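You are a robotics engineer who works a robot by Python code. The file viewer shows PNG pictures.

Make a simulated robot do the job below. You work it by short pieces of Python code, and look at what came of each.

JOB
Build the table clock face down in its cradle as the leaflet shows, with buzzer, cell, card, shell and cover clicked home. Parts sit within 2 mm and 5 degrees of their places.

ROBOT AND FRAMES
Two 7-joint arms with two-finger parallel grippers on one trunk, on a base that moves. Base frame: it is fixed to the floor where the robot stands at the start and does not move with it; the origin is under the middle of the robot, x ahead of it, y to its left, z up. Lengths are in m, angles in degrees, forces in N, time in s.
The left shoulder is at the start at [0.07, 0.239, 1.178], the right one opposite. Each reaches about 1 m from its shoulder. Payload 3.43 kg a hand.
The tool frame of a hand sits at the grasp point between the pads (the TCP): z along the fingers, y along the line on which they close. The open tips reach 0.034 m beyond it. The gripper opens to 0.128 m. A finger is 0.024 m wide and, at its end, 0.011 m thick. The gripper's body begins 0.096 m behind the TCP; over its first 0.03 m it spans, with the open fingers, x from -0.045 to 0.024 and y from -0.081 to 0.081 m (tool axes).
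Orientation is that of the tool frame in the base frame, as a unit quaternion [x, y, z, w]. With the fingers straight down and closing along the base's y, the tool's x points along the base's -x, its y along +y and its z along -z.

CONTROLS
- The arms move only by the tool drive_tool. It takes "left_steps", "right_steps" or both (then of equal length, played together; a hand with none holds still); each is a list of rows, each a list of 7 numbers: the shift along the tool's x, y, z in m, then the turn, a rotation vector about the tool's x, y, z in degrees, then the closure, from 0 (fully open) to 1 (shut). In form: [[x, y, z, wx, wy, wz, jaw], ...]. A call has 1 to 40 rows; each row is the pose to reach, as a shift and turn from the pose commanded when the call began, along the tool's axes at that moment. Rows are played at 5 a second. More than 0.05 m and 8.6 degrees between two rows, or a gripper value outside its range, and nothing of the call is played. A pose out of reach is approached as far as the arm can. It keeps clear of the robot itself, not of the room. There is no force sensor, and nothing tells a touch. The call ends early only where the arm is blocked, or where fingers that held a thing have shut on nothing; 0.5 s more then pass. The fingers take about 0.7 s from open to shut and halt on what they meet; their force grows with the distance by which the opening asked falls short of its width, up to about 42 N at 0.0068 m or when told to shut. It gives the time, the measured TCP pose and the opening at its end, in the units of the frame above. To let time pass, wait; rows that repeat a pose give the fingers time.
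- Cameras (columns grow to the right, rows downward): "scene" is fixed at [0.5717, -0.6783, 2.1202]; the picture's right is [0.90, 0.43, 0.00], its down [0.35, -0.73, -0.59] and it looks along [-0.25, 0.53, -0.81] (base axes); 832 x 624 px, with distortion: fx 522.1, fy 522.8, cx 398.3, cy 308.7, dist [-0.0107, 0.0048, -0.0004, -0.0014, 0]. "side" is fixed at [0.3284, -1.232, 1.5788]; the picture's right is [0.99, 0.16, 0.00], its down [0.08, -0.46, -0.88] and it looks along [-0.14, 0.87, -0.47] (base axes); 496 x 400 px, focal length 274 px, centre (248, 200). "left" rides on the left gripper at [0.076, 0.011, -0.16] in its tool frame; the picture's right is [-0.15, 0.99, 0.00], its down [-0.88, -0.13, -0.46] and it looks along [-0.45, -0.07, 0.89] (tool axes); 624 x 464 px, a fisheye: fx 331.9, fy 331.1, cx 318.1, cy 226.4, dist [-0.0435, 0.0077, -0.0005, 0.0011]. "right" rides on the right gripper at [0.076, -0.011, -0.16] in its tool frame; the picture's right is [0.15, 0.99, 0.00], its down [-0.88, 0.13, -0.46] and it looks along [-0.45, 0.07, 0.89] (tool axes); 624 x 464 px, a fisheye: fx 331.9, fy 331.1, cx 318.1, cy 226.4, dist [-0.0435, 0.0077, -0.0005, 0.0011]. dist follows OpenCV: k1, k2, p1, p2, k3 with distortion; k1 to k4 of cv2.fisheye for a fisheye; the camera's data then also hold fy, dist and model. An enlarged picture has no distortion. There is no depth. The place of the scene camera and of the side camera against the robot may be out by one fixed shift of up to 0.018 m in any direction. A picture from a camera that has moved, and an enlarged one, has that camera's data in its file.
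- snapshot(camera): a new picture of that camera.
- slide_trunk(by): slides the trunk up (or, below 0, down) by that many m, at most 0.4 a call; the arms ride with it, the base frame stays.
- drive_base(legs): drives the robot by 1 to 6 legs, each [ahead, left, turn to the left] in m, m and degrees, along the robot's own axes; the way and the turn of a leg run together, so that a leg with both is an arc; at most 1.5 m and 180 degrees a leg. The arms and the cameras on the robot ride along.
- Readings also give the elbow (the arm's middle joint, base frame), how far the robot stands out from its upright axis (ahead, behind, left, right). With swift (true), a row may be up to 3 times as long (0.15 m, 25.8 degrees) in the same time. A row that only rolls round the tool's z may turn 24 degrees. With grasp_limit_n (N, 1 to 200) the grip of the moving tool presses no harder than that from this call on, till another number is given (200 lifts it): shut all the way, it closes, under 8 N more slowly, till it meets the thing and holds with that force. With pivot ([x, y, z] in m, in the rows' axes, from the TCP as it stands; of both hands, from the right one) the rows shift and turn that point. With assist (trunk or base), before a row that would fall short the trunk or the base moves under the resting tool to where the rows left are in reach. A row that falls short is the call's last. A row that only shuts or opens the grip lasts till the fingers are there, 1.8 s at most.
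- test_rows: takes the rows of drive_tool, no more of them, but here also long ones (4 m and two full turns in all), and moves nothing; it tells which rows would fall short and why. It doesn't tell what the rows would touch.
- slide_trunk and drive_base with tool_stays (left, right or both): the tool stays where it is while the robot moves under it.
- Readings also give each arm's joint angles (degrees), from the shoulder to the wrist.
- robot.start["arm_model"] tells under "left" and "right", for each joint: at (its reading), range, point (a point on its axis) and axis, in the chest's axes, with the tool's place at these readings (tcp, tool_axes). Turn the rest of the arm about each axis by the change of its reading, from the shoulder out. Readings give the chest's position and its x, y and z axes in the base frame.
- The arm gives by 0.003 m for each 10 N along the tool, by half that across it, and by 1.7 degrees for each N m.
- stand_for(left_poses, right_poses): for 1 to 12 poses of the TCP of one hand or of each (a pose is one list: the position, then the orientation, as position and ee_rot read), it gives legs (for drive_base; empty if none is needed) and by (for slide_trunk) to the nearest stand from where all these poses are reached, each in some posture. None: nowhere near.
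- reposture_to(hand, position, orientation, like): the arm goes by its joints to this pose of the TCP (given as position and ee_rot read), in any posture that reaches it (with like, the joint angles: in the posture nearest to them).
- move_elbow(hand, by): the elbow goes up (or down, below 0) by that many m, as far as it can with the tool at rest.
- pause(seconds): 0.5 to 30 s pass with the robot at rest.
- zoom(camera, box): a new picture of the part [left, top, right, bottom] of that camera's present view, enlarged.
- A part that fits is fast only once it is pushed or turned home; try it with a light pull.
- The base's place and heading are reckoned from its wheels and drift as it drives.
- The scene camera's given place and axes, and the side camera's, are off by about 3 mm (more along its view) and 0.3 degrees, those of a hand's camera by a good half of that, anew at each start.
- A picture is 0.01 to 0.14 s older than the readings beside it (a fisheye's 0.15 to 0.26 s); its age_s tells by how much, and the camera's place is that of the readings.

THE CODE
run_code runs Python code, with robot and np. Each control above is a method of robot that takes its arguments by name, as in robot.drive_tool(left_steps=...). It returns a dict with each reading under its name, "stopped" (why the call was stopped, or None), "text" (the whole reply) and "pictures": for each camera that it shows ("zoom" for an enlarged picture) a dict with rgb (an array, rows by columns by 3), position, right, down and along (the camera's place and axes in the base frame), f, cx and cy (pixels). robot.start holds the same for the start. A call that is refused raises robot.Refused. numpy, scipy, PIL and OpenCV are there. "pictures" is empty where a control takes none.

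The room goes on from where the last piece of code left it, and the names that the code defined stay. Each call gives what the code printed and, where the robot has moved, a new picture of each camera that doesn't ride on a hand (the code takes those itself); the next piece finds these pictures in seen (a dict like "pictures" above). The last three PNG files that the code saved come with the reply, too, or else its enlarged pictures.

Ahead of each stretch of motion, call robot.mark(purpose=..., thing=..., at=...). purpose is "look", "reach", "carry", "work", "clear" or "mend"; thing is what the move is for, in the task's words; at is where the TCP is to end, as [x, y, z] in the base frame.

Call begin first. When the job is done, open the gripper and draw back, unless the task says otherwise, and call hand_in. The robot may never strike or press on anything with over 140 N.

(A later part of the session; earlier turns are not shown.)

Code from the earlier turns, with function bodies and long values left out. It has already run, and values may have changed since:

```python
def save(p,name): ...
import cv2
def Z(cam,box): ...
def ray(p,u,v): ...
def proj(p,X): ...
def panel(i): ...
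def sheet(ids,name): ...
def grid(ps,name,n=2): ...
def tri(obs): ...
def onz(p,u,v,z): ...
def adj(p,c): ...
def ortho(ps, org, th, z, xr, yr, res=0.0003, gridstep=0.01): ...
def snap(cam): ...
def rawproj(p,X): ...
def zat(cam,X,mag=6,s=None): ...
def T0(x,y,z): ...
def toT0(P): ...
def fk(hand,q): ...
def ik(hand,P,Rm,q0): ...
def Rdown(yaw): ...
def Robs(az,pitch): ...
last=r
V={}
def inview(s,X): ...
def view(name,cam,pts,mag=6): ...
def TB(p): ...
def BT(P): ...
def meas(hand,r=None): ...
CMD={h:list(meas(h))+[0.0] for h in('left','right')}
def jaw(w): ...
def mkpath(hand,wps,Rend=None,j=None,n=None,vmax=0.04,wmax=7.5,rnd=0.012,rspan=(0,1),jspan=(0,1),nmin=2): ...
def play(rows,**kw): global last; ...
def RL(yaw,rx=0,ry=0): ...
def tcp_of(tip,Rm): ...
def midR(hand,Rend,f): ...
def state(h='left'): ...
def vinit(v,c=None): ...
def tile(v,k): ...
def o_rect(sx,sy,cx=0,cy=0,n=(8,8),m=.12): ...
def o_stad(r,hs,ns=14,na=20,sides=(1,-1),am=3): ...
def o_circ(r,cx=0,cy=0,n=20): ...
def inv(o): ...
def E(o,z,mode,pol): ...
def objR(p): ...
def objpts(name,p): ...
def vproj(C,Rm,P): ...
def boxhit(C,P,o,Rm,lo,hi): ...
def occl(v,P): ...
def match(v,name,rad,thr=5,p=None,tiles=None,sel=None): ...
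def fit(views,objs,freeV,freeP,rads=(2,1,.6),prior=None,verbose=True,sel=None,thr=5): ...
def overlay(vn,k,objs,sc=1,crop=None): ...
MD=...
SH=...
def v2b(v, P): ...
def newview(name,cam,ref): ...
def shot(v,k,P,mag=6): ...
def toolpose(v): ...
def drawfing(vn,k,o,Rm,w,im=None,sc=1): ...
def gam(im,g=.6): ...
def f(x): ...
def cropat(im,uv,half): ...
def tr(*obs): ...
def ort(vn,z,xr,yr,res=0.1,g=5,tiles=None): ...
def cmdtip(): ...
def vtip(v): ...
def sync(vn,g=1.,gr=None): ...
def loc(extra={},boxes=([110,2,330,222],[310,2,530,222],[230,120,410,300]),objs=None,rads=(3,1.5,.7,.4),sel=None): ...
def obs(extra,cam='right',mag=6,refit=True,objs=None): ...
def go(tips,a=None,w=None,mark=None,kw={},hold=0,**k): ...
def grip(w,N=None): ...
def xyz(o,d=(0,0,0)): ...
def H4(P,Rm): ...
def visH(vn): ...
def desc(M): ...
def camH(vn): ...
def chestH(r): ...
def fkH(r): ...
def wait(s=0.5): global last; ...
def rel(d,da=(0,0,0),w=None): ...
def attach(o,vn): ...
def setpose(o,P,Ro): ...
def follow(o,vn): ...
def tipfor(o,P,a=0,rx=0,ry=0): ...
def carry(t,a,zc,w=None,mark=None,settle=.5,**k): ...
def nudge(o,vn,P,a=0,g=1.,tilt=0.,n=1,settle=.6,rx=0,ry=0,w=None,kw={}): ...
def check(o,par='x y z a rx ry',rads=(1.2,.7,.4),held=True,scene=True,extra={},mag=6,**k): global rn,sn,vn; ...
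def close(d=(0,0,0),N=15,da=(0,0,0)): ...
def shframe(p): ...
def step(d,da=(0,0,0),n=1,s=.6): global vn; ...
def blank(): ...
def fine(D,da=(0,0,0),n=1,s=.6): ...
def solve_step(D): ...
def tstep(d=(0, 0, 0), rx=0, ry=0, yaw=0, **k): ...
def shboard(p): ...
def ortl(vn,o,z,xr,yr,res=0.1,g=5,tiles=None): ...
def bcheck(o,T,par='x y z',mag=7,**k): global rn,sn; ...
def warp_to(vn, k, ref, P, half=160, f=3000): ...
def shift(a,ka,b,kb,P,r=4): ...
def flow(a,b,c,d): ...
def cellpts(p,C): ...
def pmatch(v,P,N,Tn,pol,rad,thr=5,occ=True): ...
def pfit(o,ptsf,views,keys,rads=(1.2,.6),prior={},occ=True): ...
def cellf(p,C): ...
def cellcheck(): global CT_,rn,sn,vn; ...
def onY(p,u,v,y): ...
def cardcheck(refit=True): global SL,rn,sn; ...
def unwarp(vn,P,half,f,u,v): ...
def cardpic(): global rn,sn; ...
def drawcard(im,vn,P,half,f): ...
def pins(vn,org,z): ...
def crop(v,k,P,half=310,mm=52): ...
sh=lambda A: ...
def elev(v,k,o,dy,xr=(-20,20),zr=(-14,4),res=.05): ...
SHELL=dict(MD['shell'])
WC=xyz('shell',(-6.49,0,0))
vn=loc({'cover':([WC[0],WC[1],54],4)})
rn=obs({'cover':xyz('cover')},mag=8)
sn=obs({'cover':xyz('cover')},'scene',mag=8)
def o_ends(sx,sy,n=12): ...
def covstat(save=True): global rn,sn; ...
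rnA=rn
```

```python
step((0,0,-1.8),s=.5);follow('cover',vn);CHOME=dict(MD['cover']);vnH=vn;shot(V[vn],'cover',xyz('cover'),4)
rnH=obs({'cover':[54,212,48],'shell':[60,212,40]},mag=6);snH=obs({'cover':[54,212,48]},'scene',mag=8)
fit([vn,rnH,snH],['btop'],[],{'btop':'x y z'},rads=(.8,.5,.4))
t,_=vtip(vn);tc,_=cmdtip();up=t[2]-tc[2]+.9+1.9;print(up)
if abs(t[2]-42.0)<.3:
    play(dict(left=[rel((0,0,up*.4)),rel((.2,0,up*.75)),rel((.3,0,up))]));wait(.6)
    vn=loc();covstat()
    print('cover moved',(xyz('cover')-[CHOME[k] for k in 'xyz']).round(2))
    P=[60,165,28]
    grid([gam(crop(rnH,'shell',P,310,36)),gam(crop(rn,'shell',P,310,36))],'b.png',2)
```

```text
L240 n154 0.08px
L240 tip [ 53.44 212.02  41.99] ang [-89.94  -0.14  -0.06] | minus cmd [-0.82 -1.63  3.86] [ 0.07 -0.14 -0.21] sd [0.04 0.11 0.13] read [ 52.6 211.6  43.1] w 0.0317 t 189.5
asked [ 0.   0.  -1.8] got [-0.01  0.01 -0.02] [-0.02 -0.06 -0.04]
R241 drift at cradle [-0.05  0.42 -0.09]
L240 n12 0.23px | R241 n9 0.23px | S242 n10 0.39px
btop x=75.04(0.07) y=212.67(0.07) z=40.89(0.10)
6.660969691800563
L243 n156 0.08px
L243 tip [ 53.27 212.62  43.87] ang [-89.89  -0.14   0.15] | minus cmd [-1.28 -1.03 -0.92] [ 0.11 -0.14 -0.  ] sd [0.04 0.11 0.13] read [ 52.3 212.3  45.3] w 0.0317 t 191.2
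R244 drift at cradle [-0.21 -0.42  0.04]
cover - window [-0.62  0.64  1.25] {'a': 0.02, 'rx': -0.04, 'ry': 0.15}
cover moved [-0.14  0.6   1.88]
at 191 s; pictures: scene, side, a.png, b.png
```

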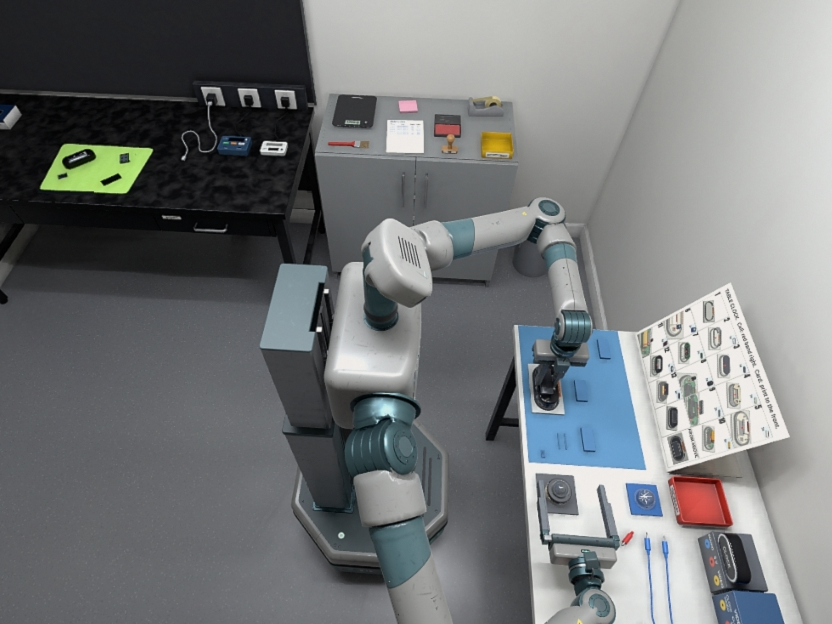

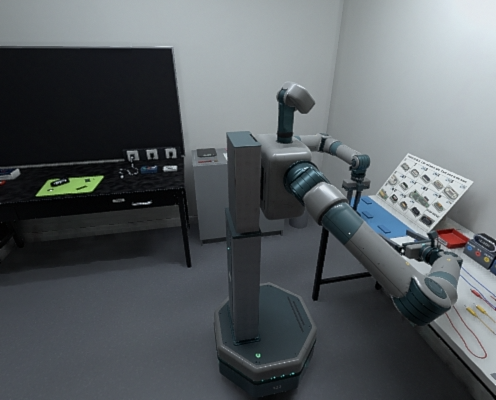

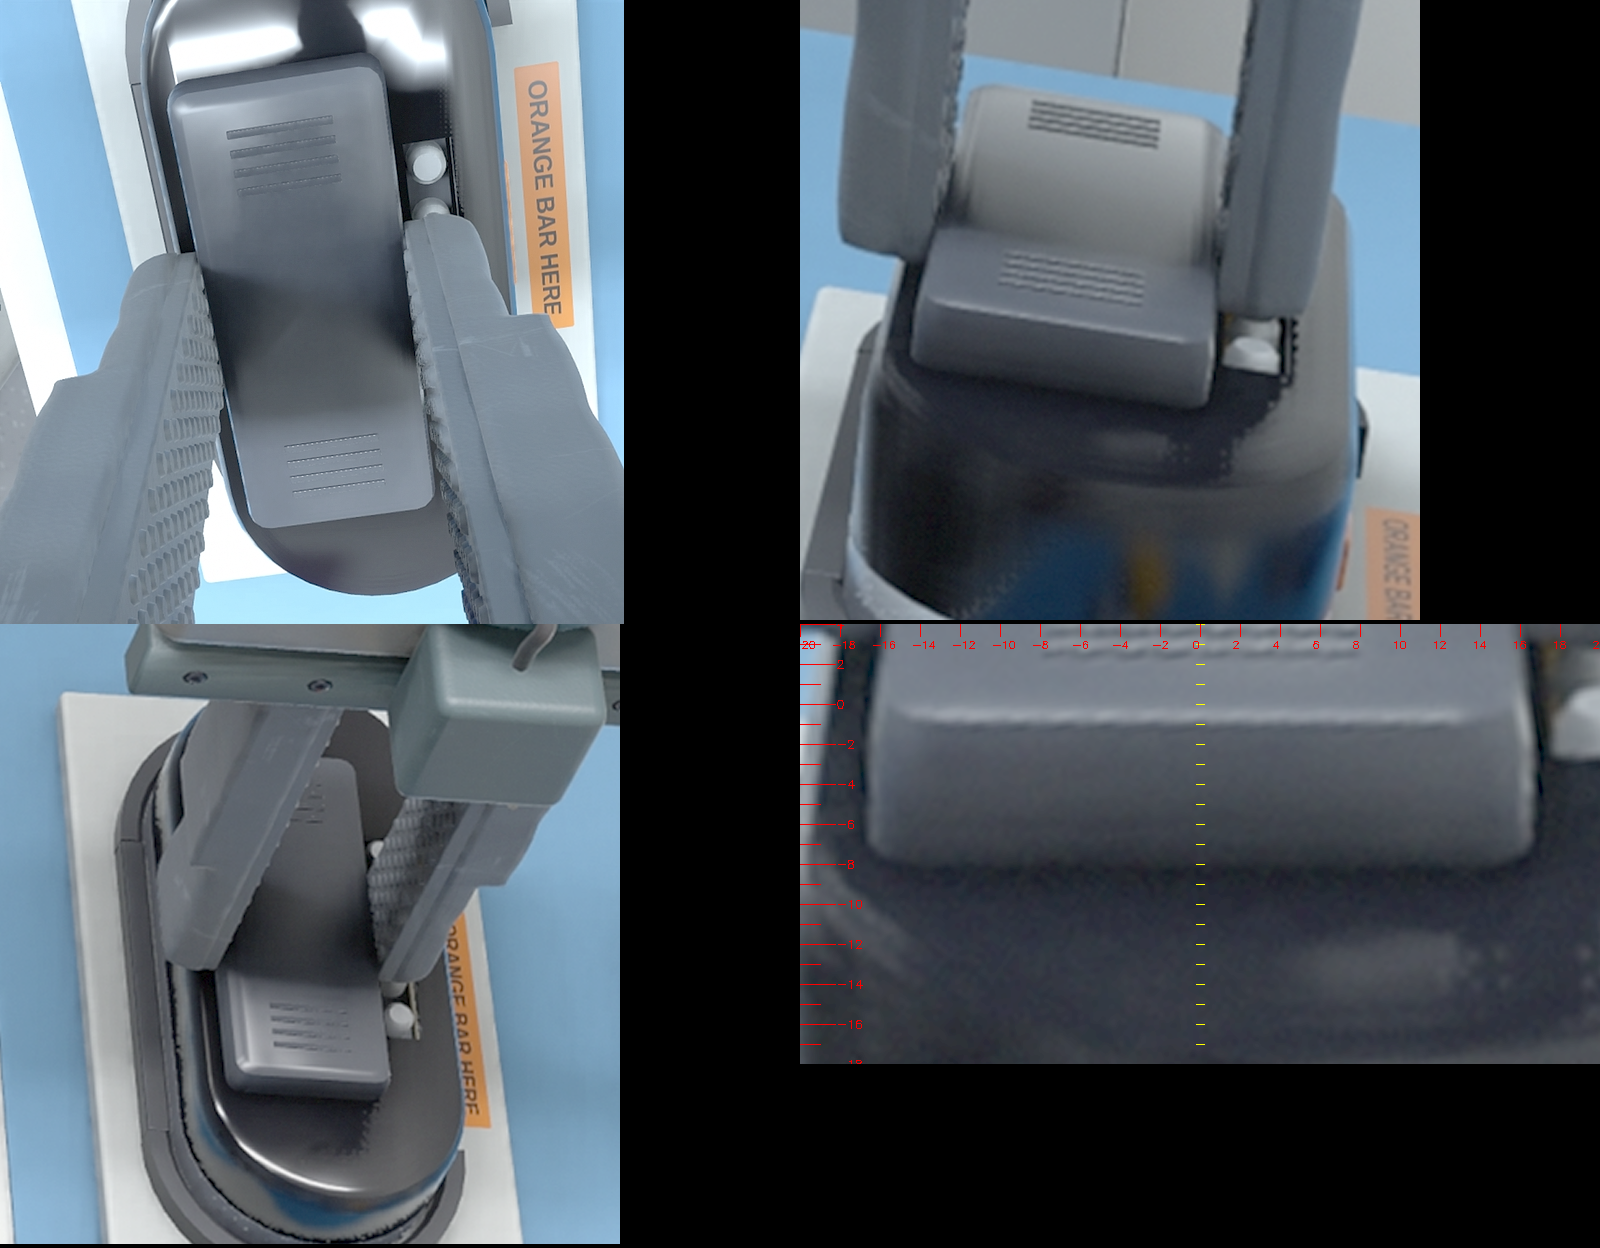

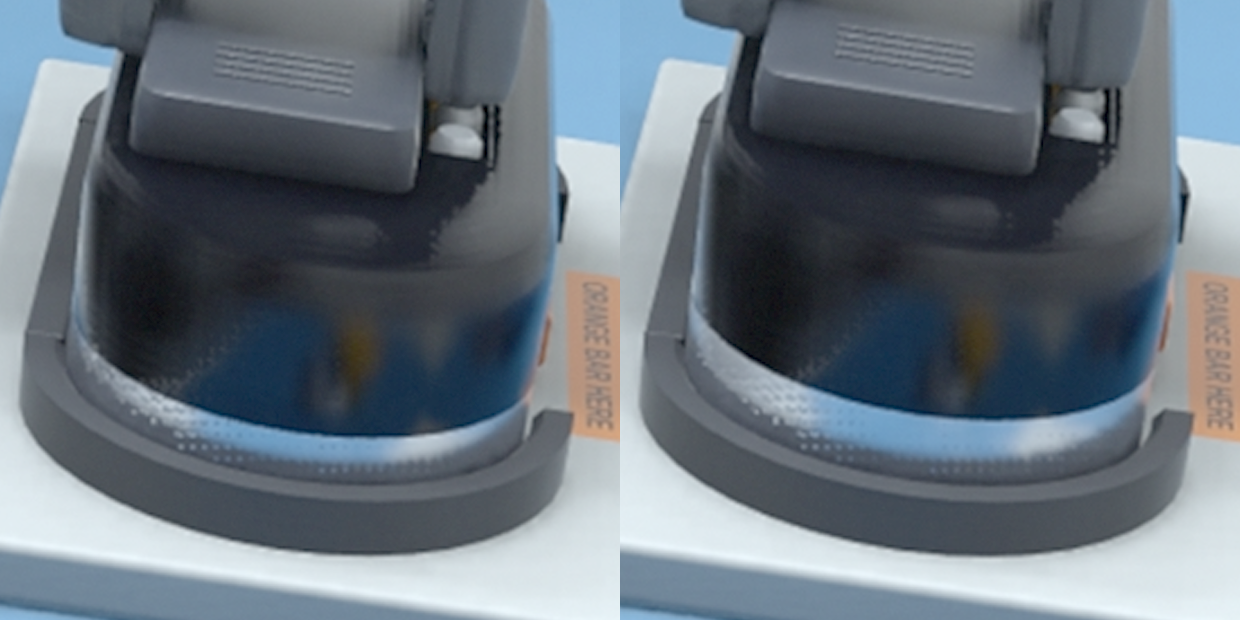

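```python
play(dict(left=[rel((.45,-.6,-.5)),rel((.45,-.6,-1.5)),rel((.45,-.6,-2.7))]));wait(.6)
vn=loc();covstat()
fit([vn,rn,sn],['btop'],[],{'btop':'x y z'},rads=(.8,.5,.4))
P=[60,165,28]
grid([gam(crop('R224','shell',P,310,36)),gam(crop(rn,'shell',P,310,36))],'b.png',2)
```

```text
L246 n158 0.08px
L246 tip [ 53.87 211.81  42.03] ang [-89.89  -0.07   0.04] | minus cmd [-1.13 -1.24 -0.06] [ 0.12 -0.07 -0.11] sd [0.04 0.1  0.13] read [ 52.9 211.6  42.6] w 0.0317 t 192.6
R247 drift at cradle [0.08 0.26 0.03]
cover - window [-0.01 -0.16 -0.59] {'a': 0.02, 'rx': 0.03, 'ry': 0.04}
L246 n13 0.23px | R247 n9 0.19px | S248 n10 0.52px
btop x=75.45(0.07) y=212.50(0.07) z=40.90(0.10)
at 193 s; pictures: scene, side, a.png, b.png
```

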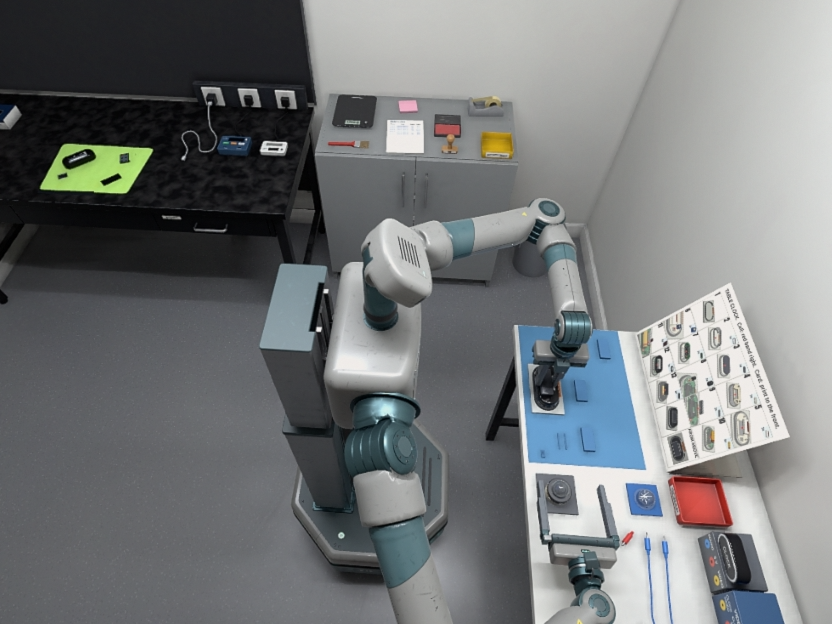

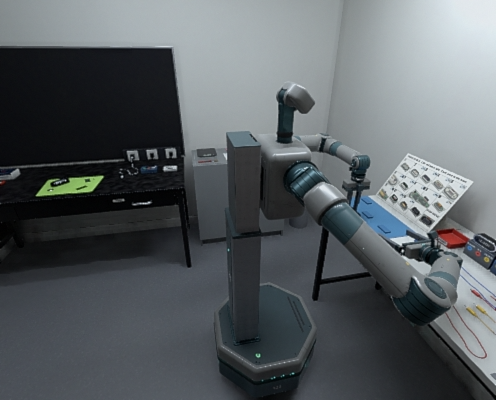

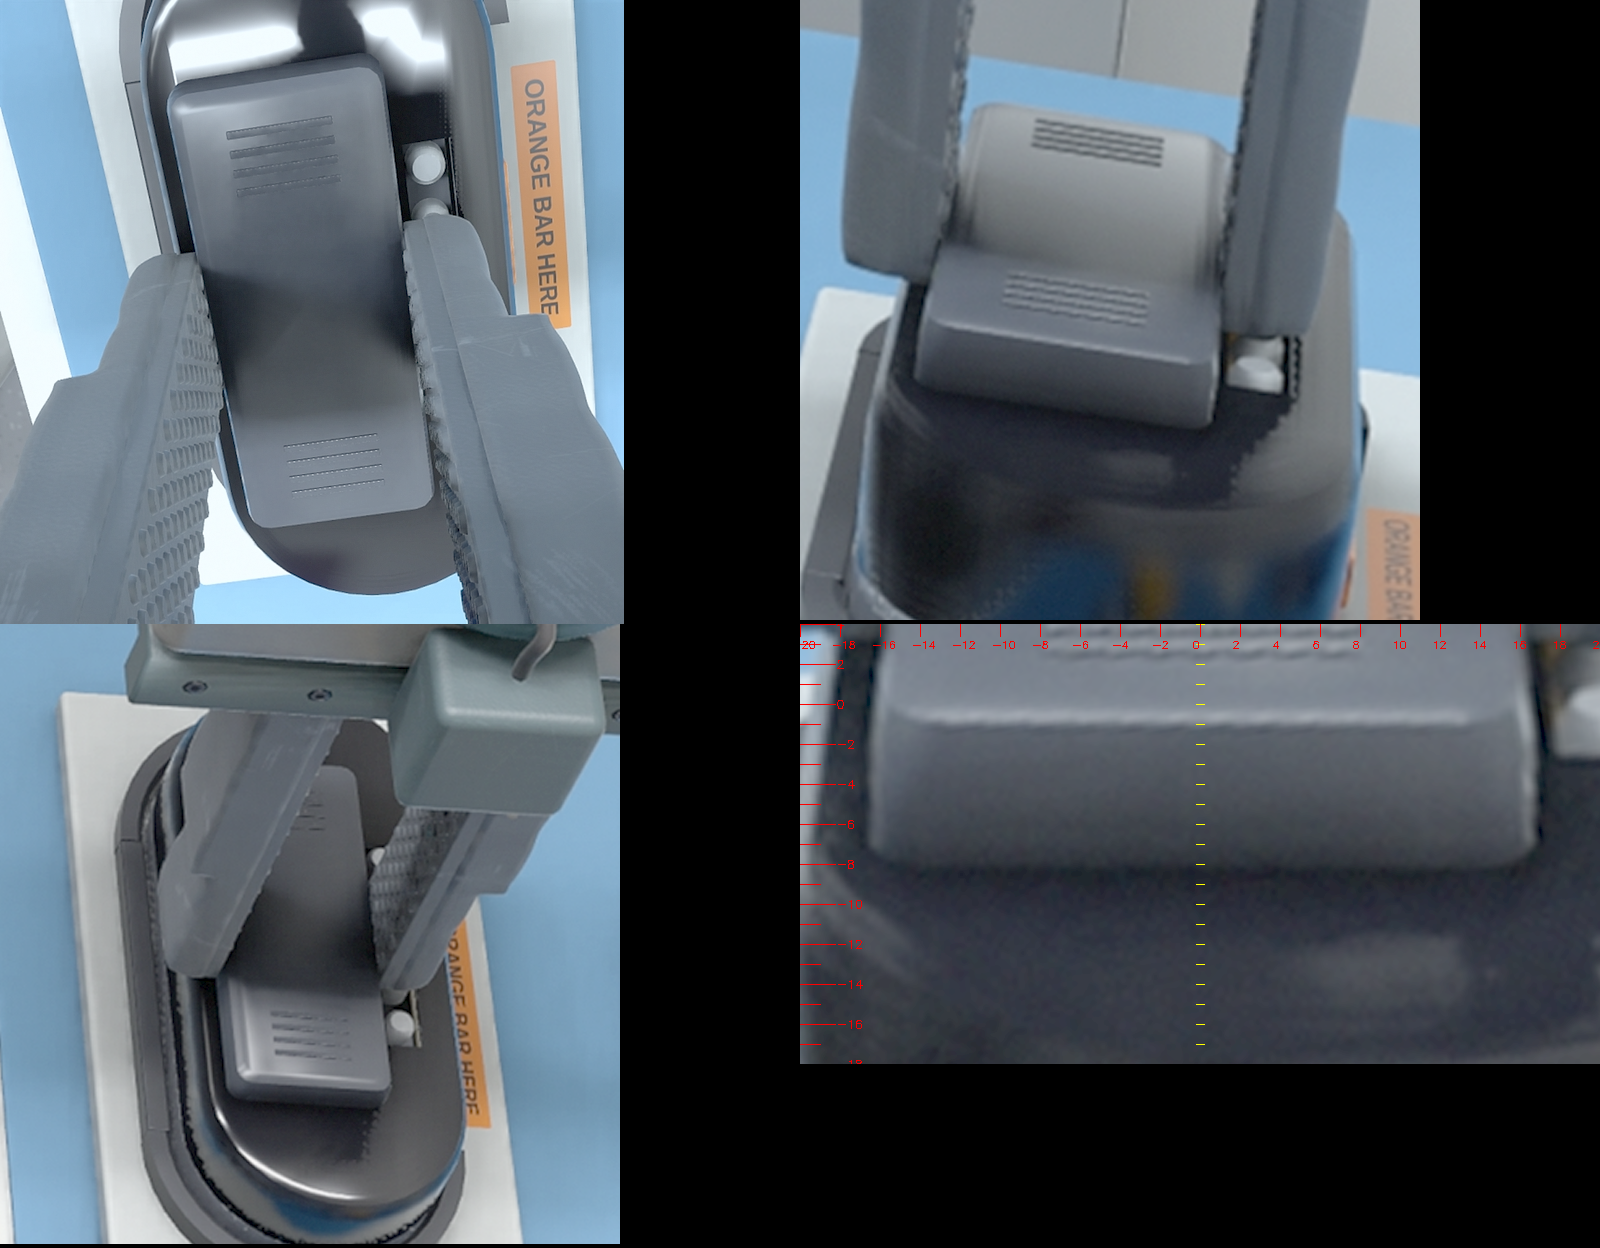

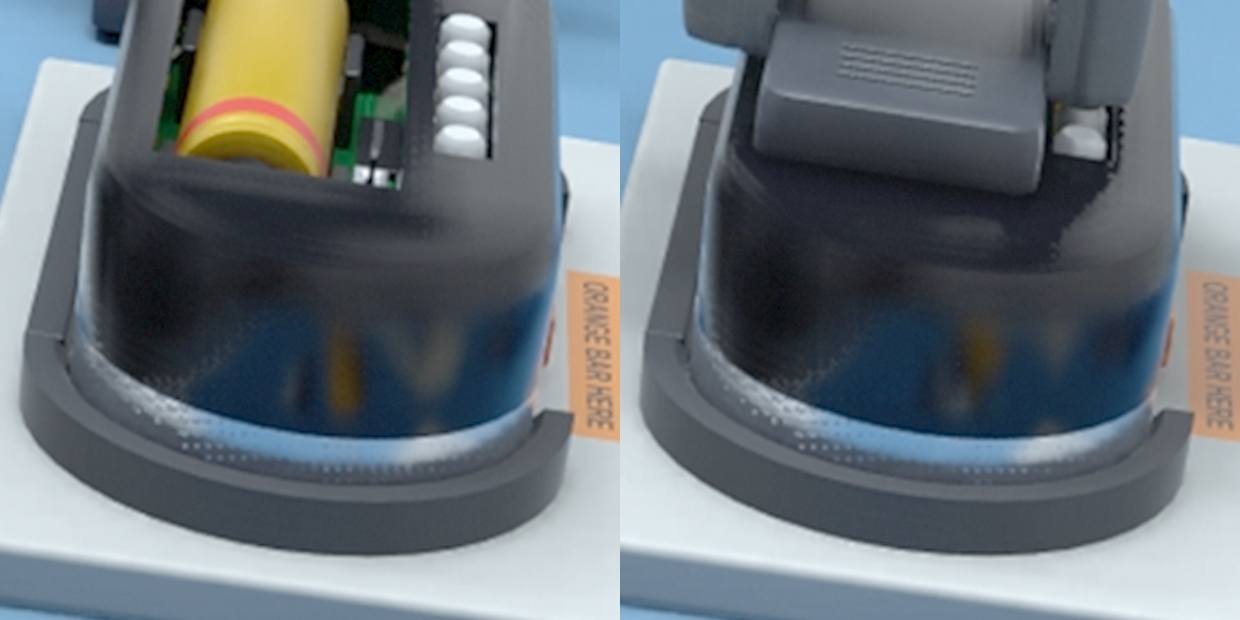

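```python
t0,_=cmdtip();tend=np.array([t0[0],t0[1]+25,200.])
robot.mark(purpose='clear',thing='cover',at=tcp_of(tend,CMD['left'][1]).tolist())
play(dict(left=[rel((0,0,.8),w=42)]));print(last['left_gripper_width'])
if last['left_gripper_width']>.038:
    go([[t0[0],t0[1],90],tend],w=90,jspan=(.3,.9),rnd=.02,vmax=.035);wait(.5)
vn=loc({'cover':([56,212,42],6)},rads=(5,3,1.5,.7,.4))
rn=obs({'cover':[58,212,40]},mag=6);sn=obs({'cover':[58,212,36]},'scene',mag=9)
MD['shell'].update(SHELL)
SH['shell2']=lambda p:SH['shell'](p)[1:];MD['shell2']=dict(SHELL)
fit([vn,rn,sn],['shell2'],[],{'shell2':'x y z a rx'},rads=(.8,.5,.4))
fit([vn,rn,sn],['cover'],[],{'cover':'x y z a rx'},rads=(.8,.5,.4))
fit([vn,rn,sn],['btop'],[],{'btop':'x y z a'},rads=(.8,.5,.4))
print({k:round(float(MD['cradle'][k]),2) for k in 'xyza'})
grid([gam(V[v]['tiles']['cover']['rgb']) for v in (vn,rn,sn)],'a.png',2)
```

```text
0.0416
L249 n348 0.09px
L249 tip [ 54.3  237.19 197.48] ang [-89.87  -0.18  -0.09] | minus cmd [-0.71 -0.86 -2.52] [ 0.14 -0.18 -0.24] sd [0.13 0.15 0.09] read [ 53.7 236.7 198.8] w 0.0908 t 196.1
R250 drift at cradle [-0.11 -0.22 -0.04]
L249 n46 0.24px | R250 n48 0.28px | S251 n52 0.27px
shell2 x=60.42(0.03) y=211.91(0.07) z=40.41(0.08) a=0.02(0.07) rx=-0.11(0.11)
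L249 n50 0.24px | R250 n26 0.65px | S251 n57 0.34px
cover x=53.48(0.03) y=212.38(0.06) z=48.48(0.10) a=-0.00(0.10) rx=-1.13(0.22)
L249 n60 0.15px | R250 n60 0.17px | S251 n60 0.64px
btop x=75.46(0.03) y=212.59(0.03) z=40.92(0.04) a=-0.19(0.13)
{'x': 59.99, 'y': 212.14, 'z': 8.03, 'a': -0.03}
at 196 s; pictures: scene, side, a.png
```

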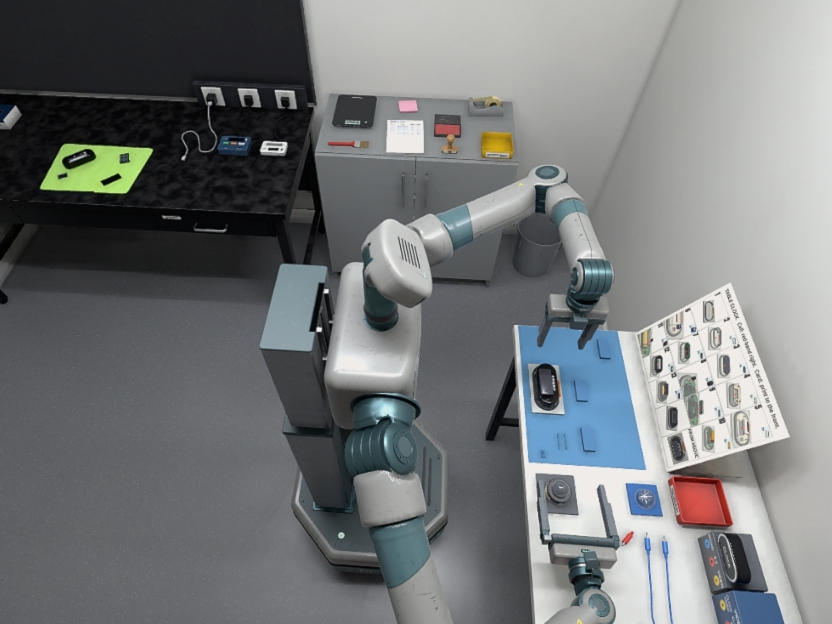

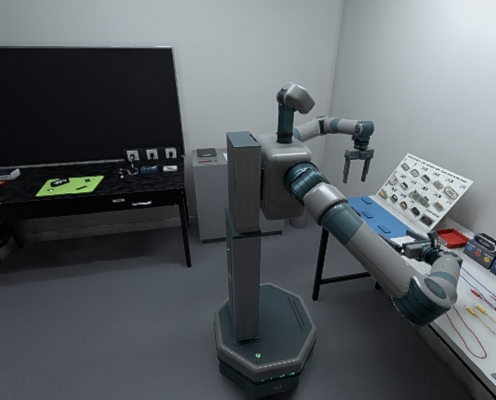

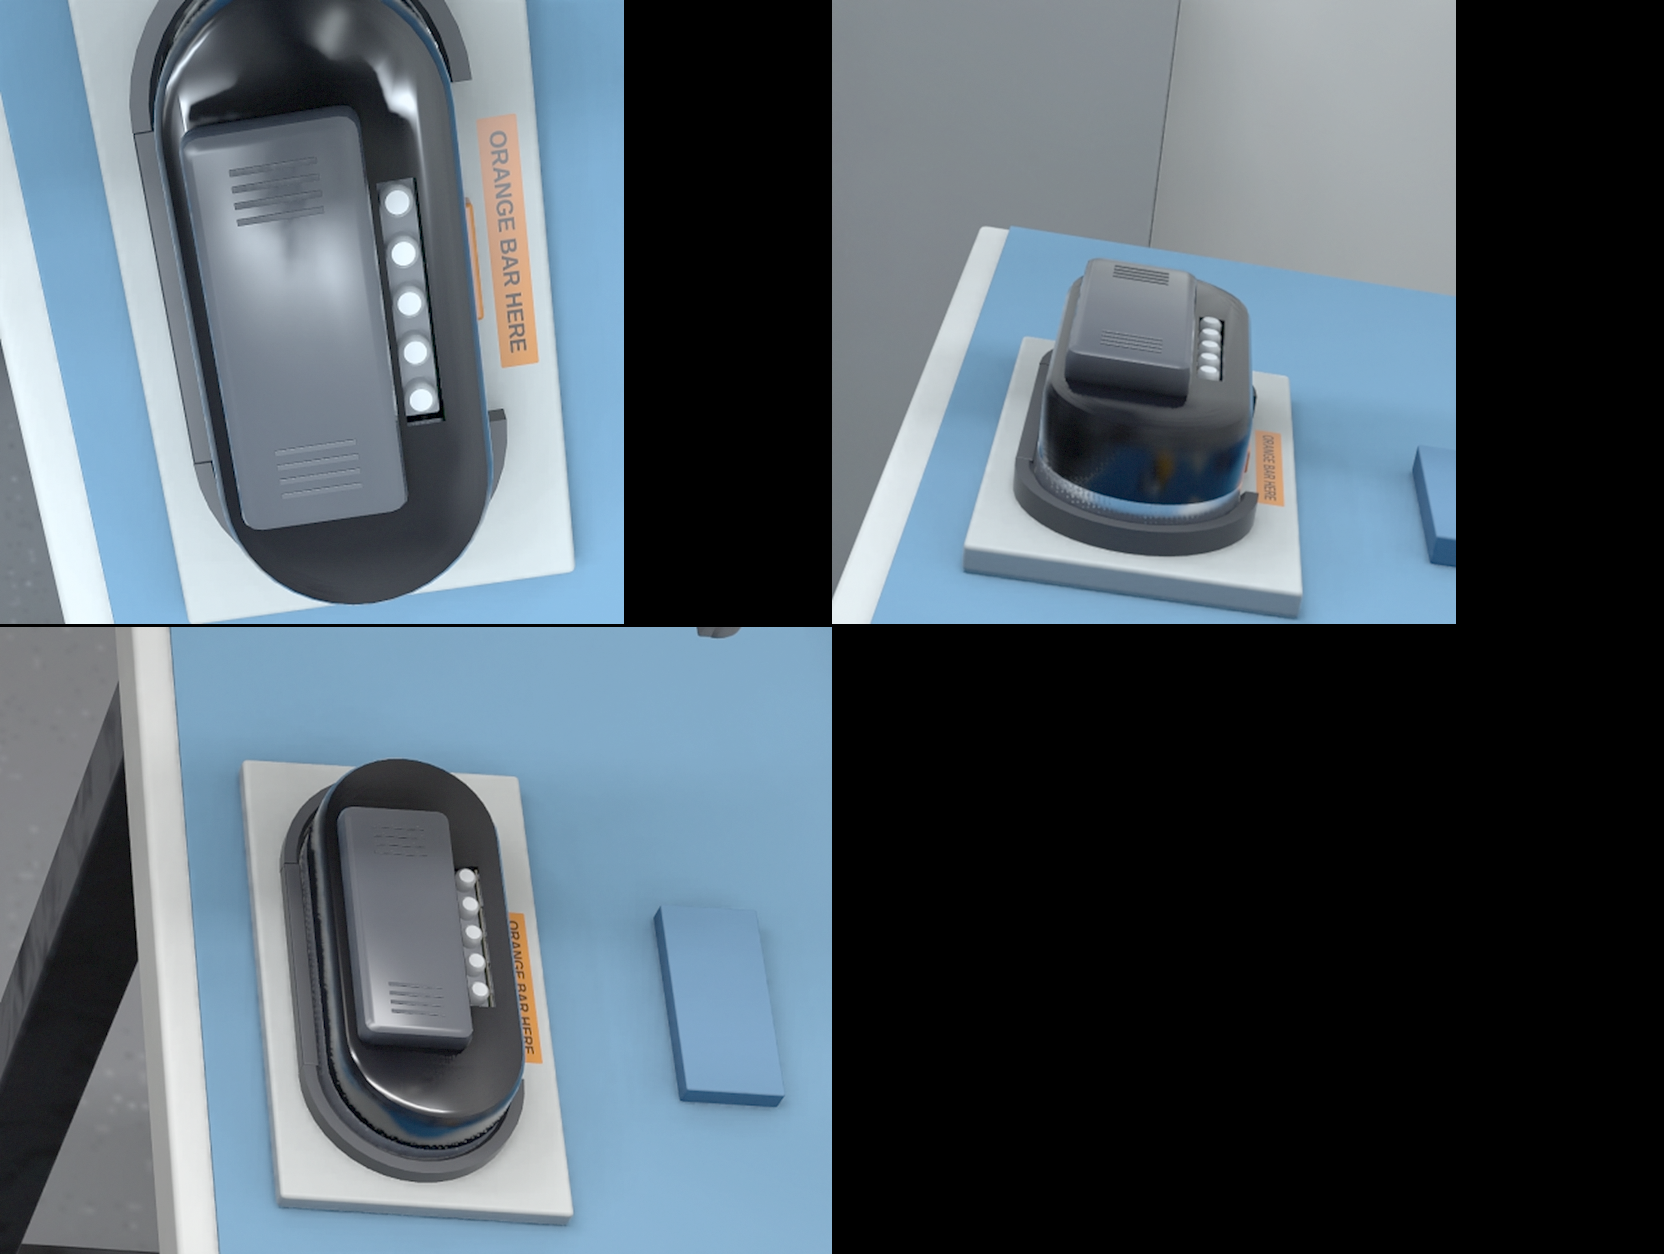

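```python
for P in ([46,184,48],[62,184,48],[46,240,48],[62,240,48],[60,150,19],[60,141,12]): print(P,shift('R247','cover',rn,'cover',P))
s0=robot.start['pictures']['scene']['rgb'];s1=robot.snapshot(camera='scene')['pictures']['scene']['rgb']
up=lambda a:cv2.resize(a[270:624,490:832],None,fx=2.5,fy=2.5,interpolation=cv2.INTER_CUBIC)
grid([up(s0),up(s1)],'a.png',2)
grid([gam(crop('R247','cover',[58,205,44],310,30)),gam(crop(rn,'cover',[58,205,44],310,30))],'b.png',2)
print(last['right_gripper_width'],last['left_gripper_width'])
```

```text
[46, 184, 48] [0.04 0.12 0.39]
[62, 184, 48] [-0.06  0.06  0.59]
[46, 240, 48] [-0.16  0.06  0.96]
[62, 240, 48] [-0.14  0.04  0.97]
[60, 150, 19] [-0.04  0.06  1.  ]
[60, 141, 12] [-0.08  0.04  1.  ]
0.1279 0.0908
at 196 s; pictures: a.png, b.png
```

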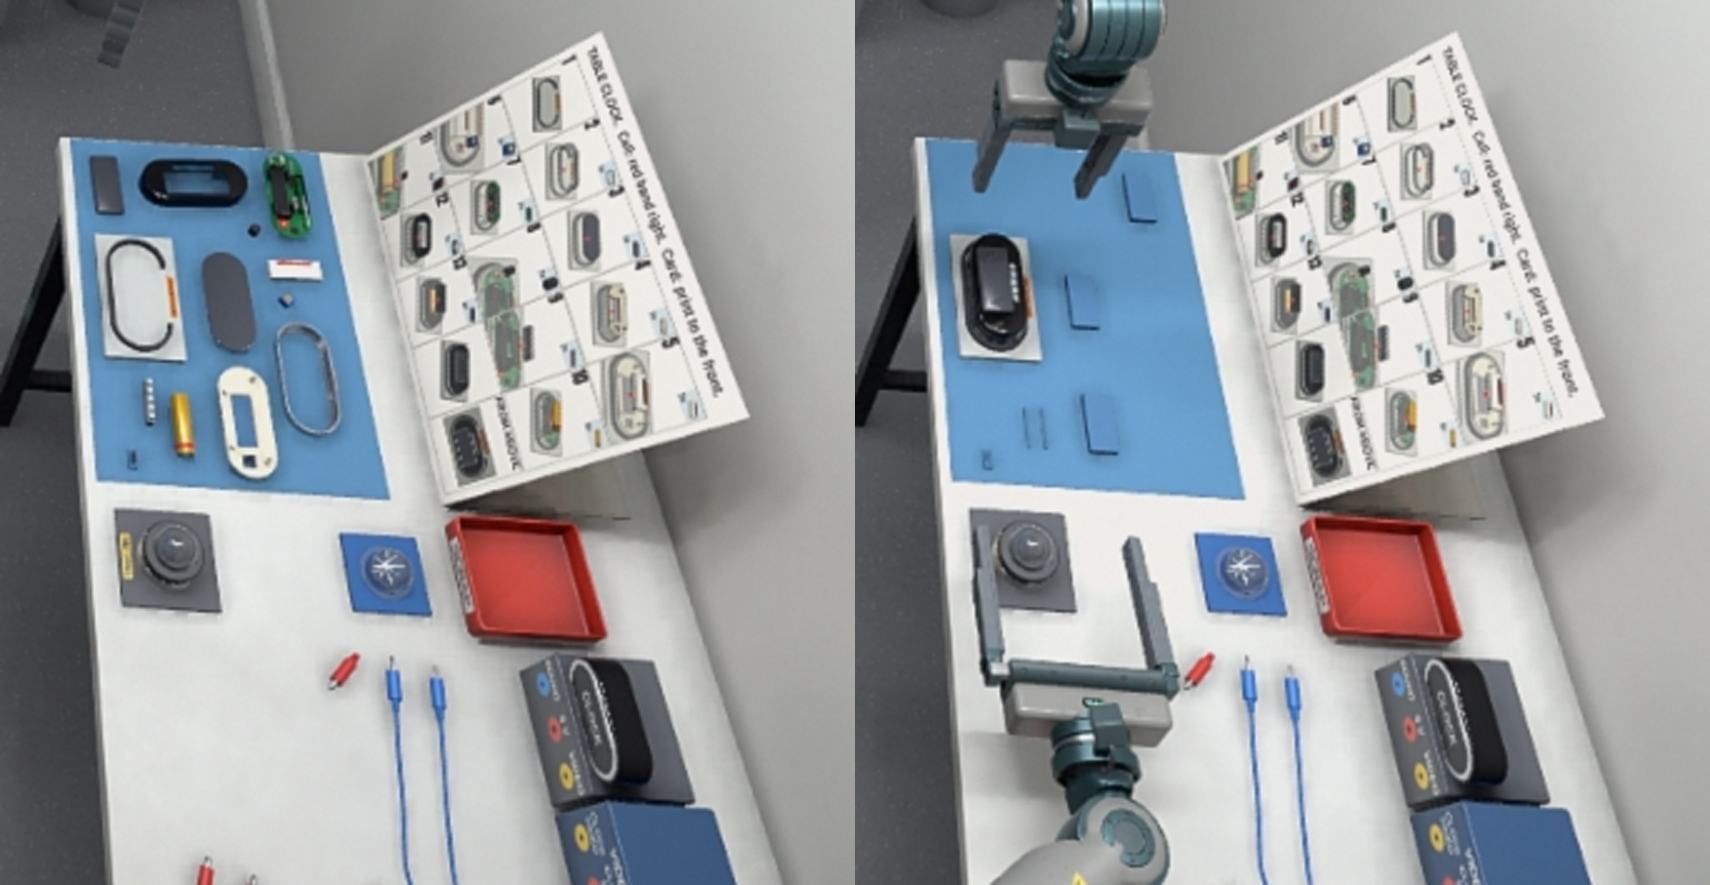

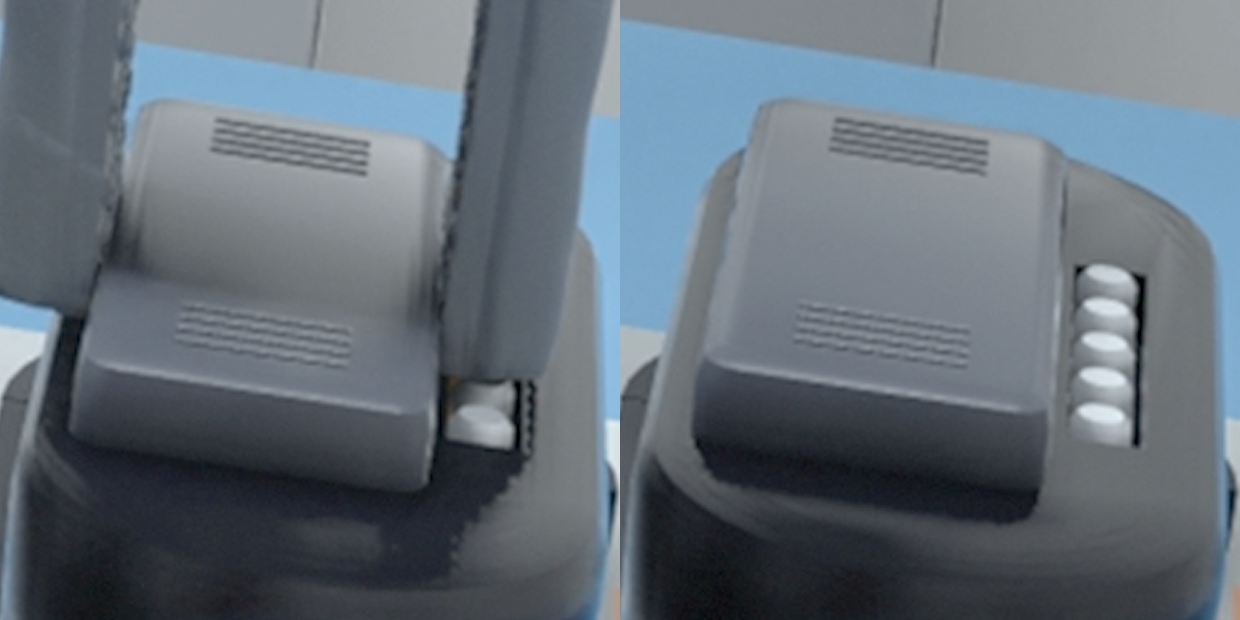

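Request:
hand_in()

```text
Handed in.
```

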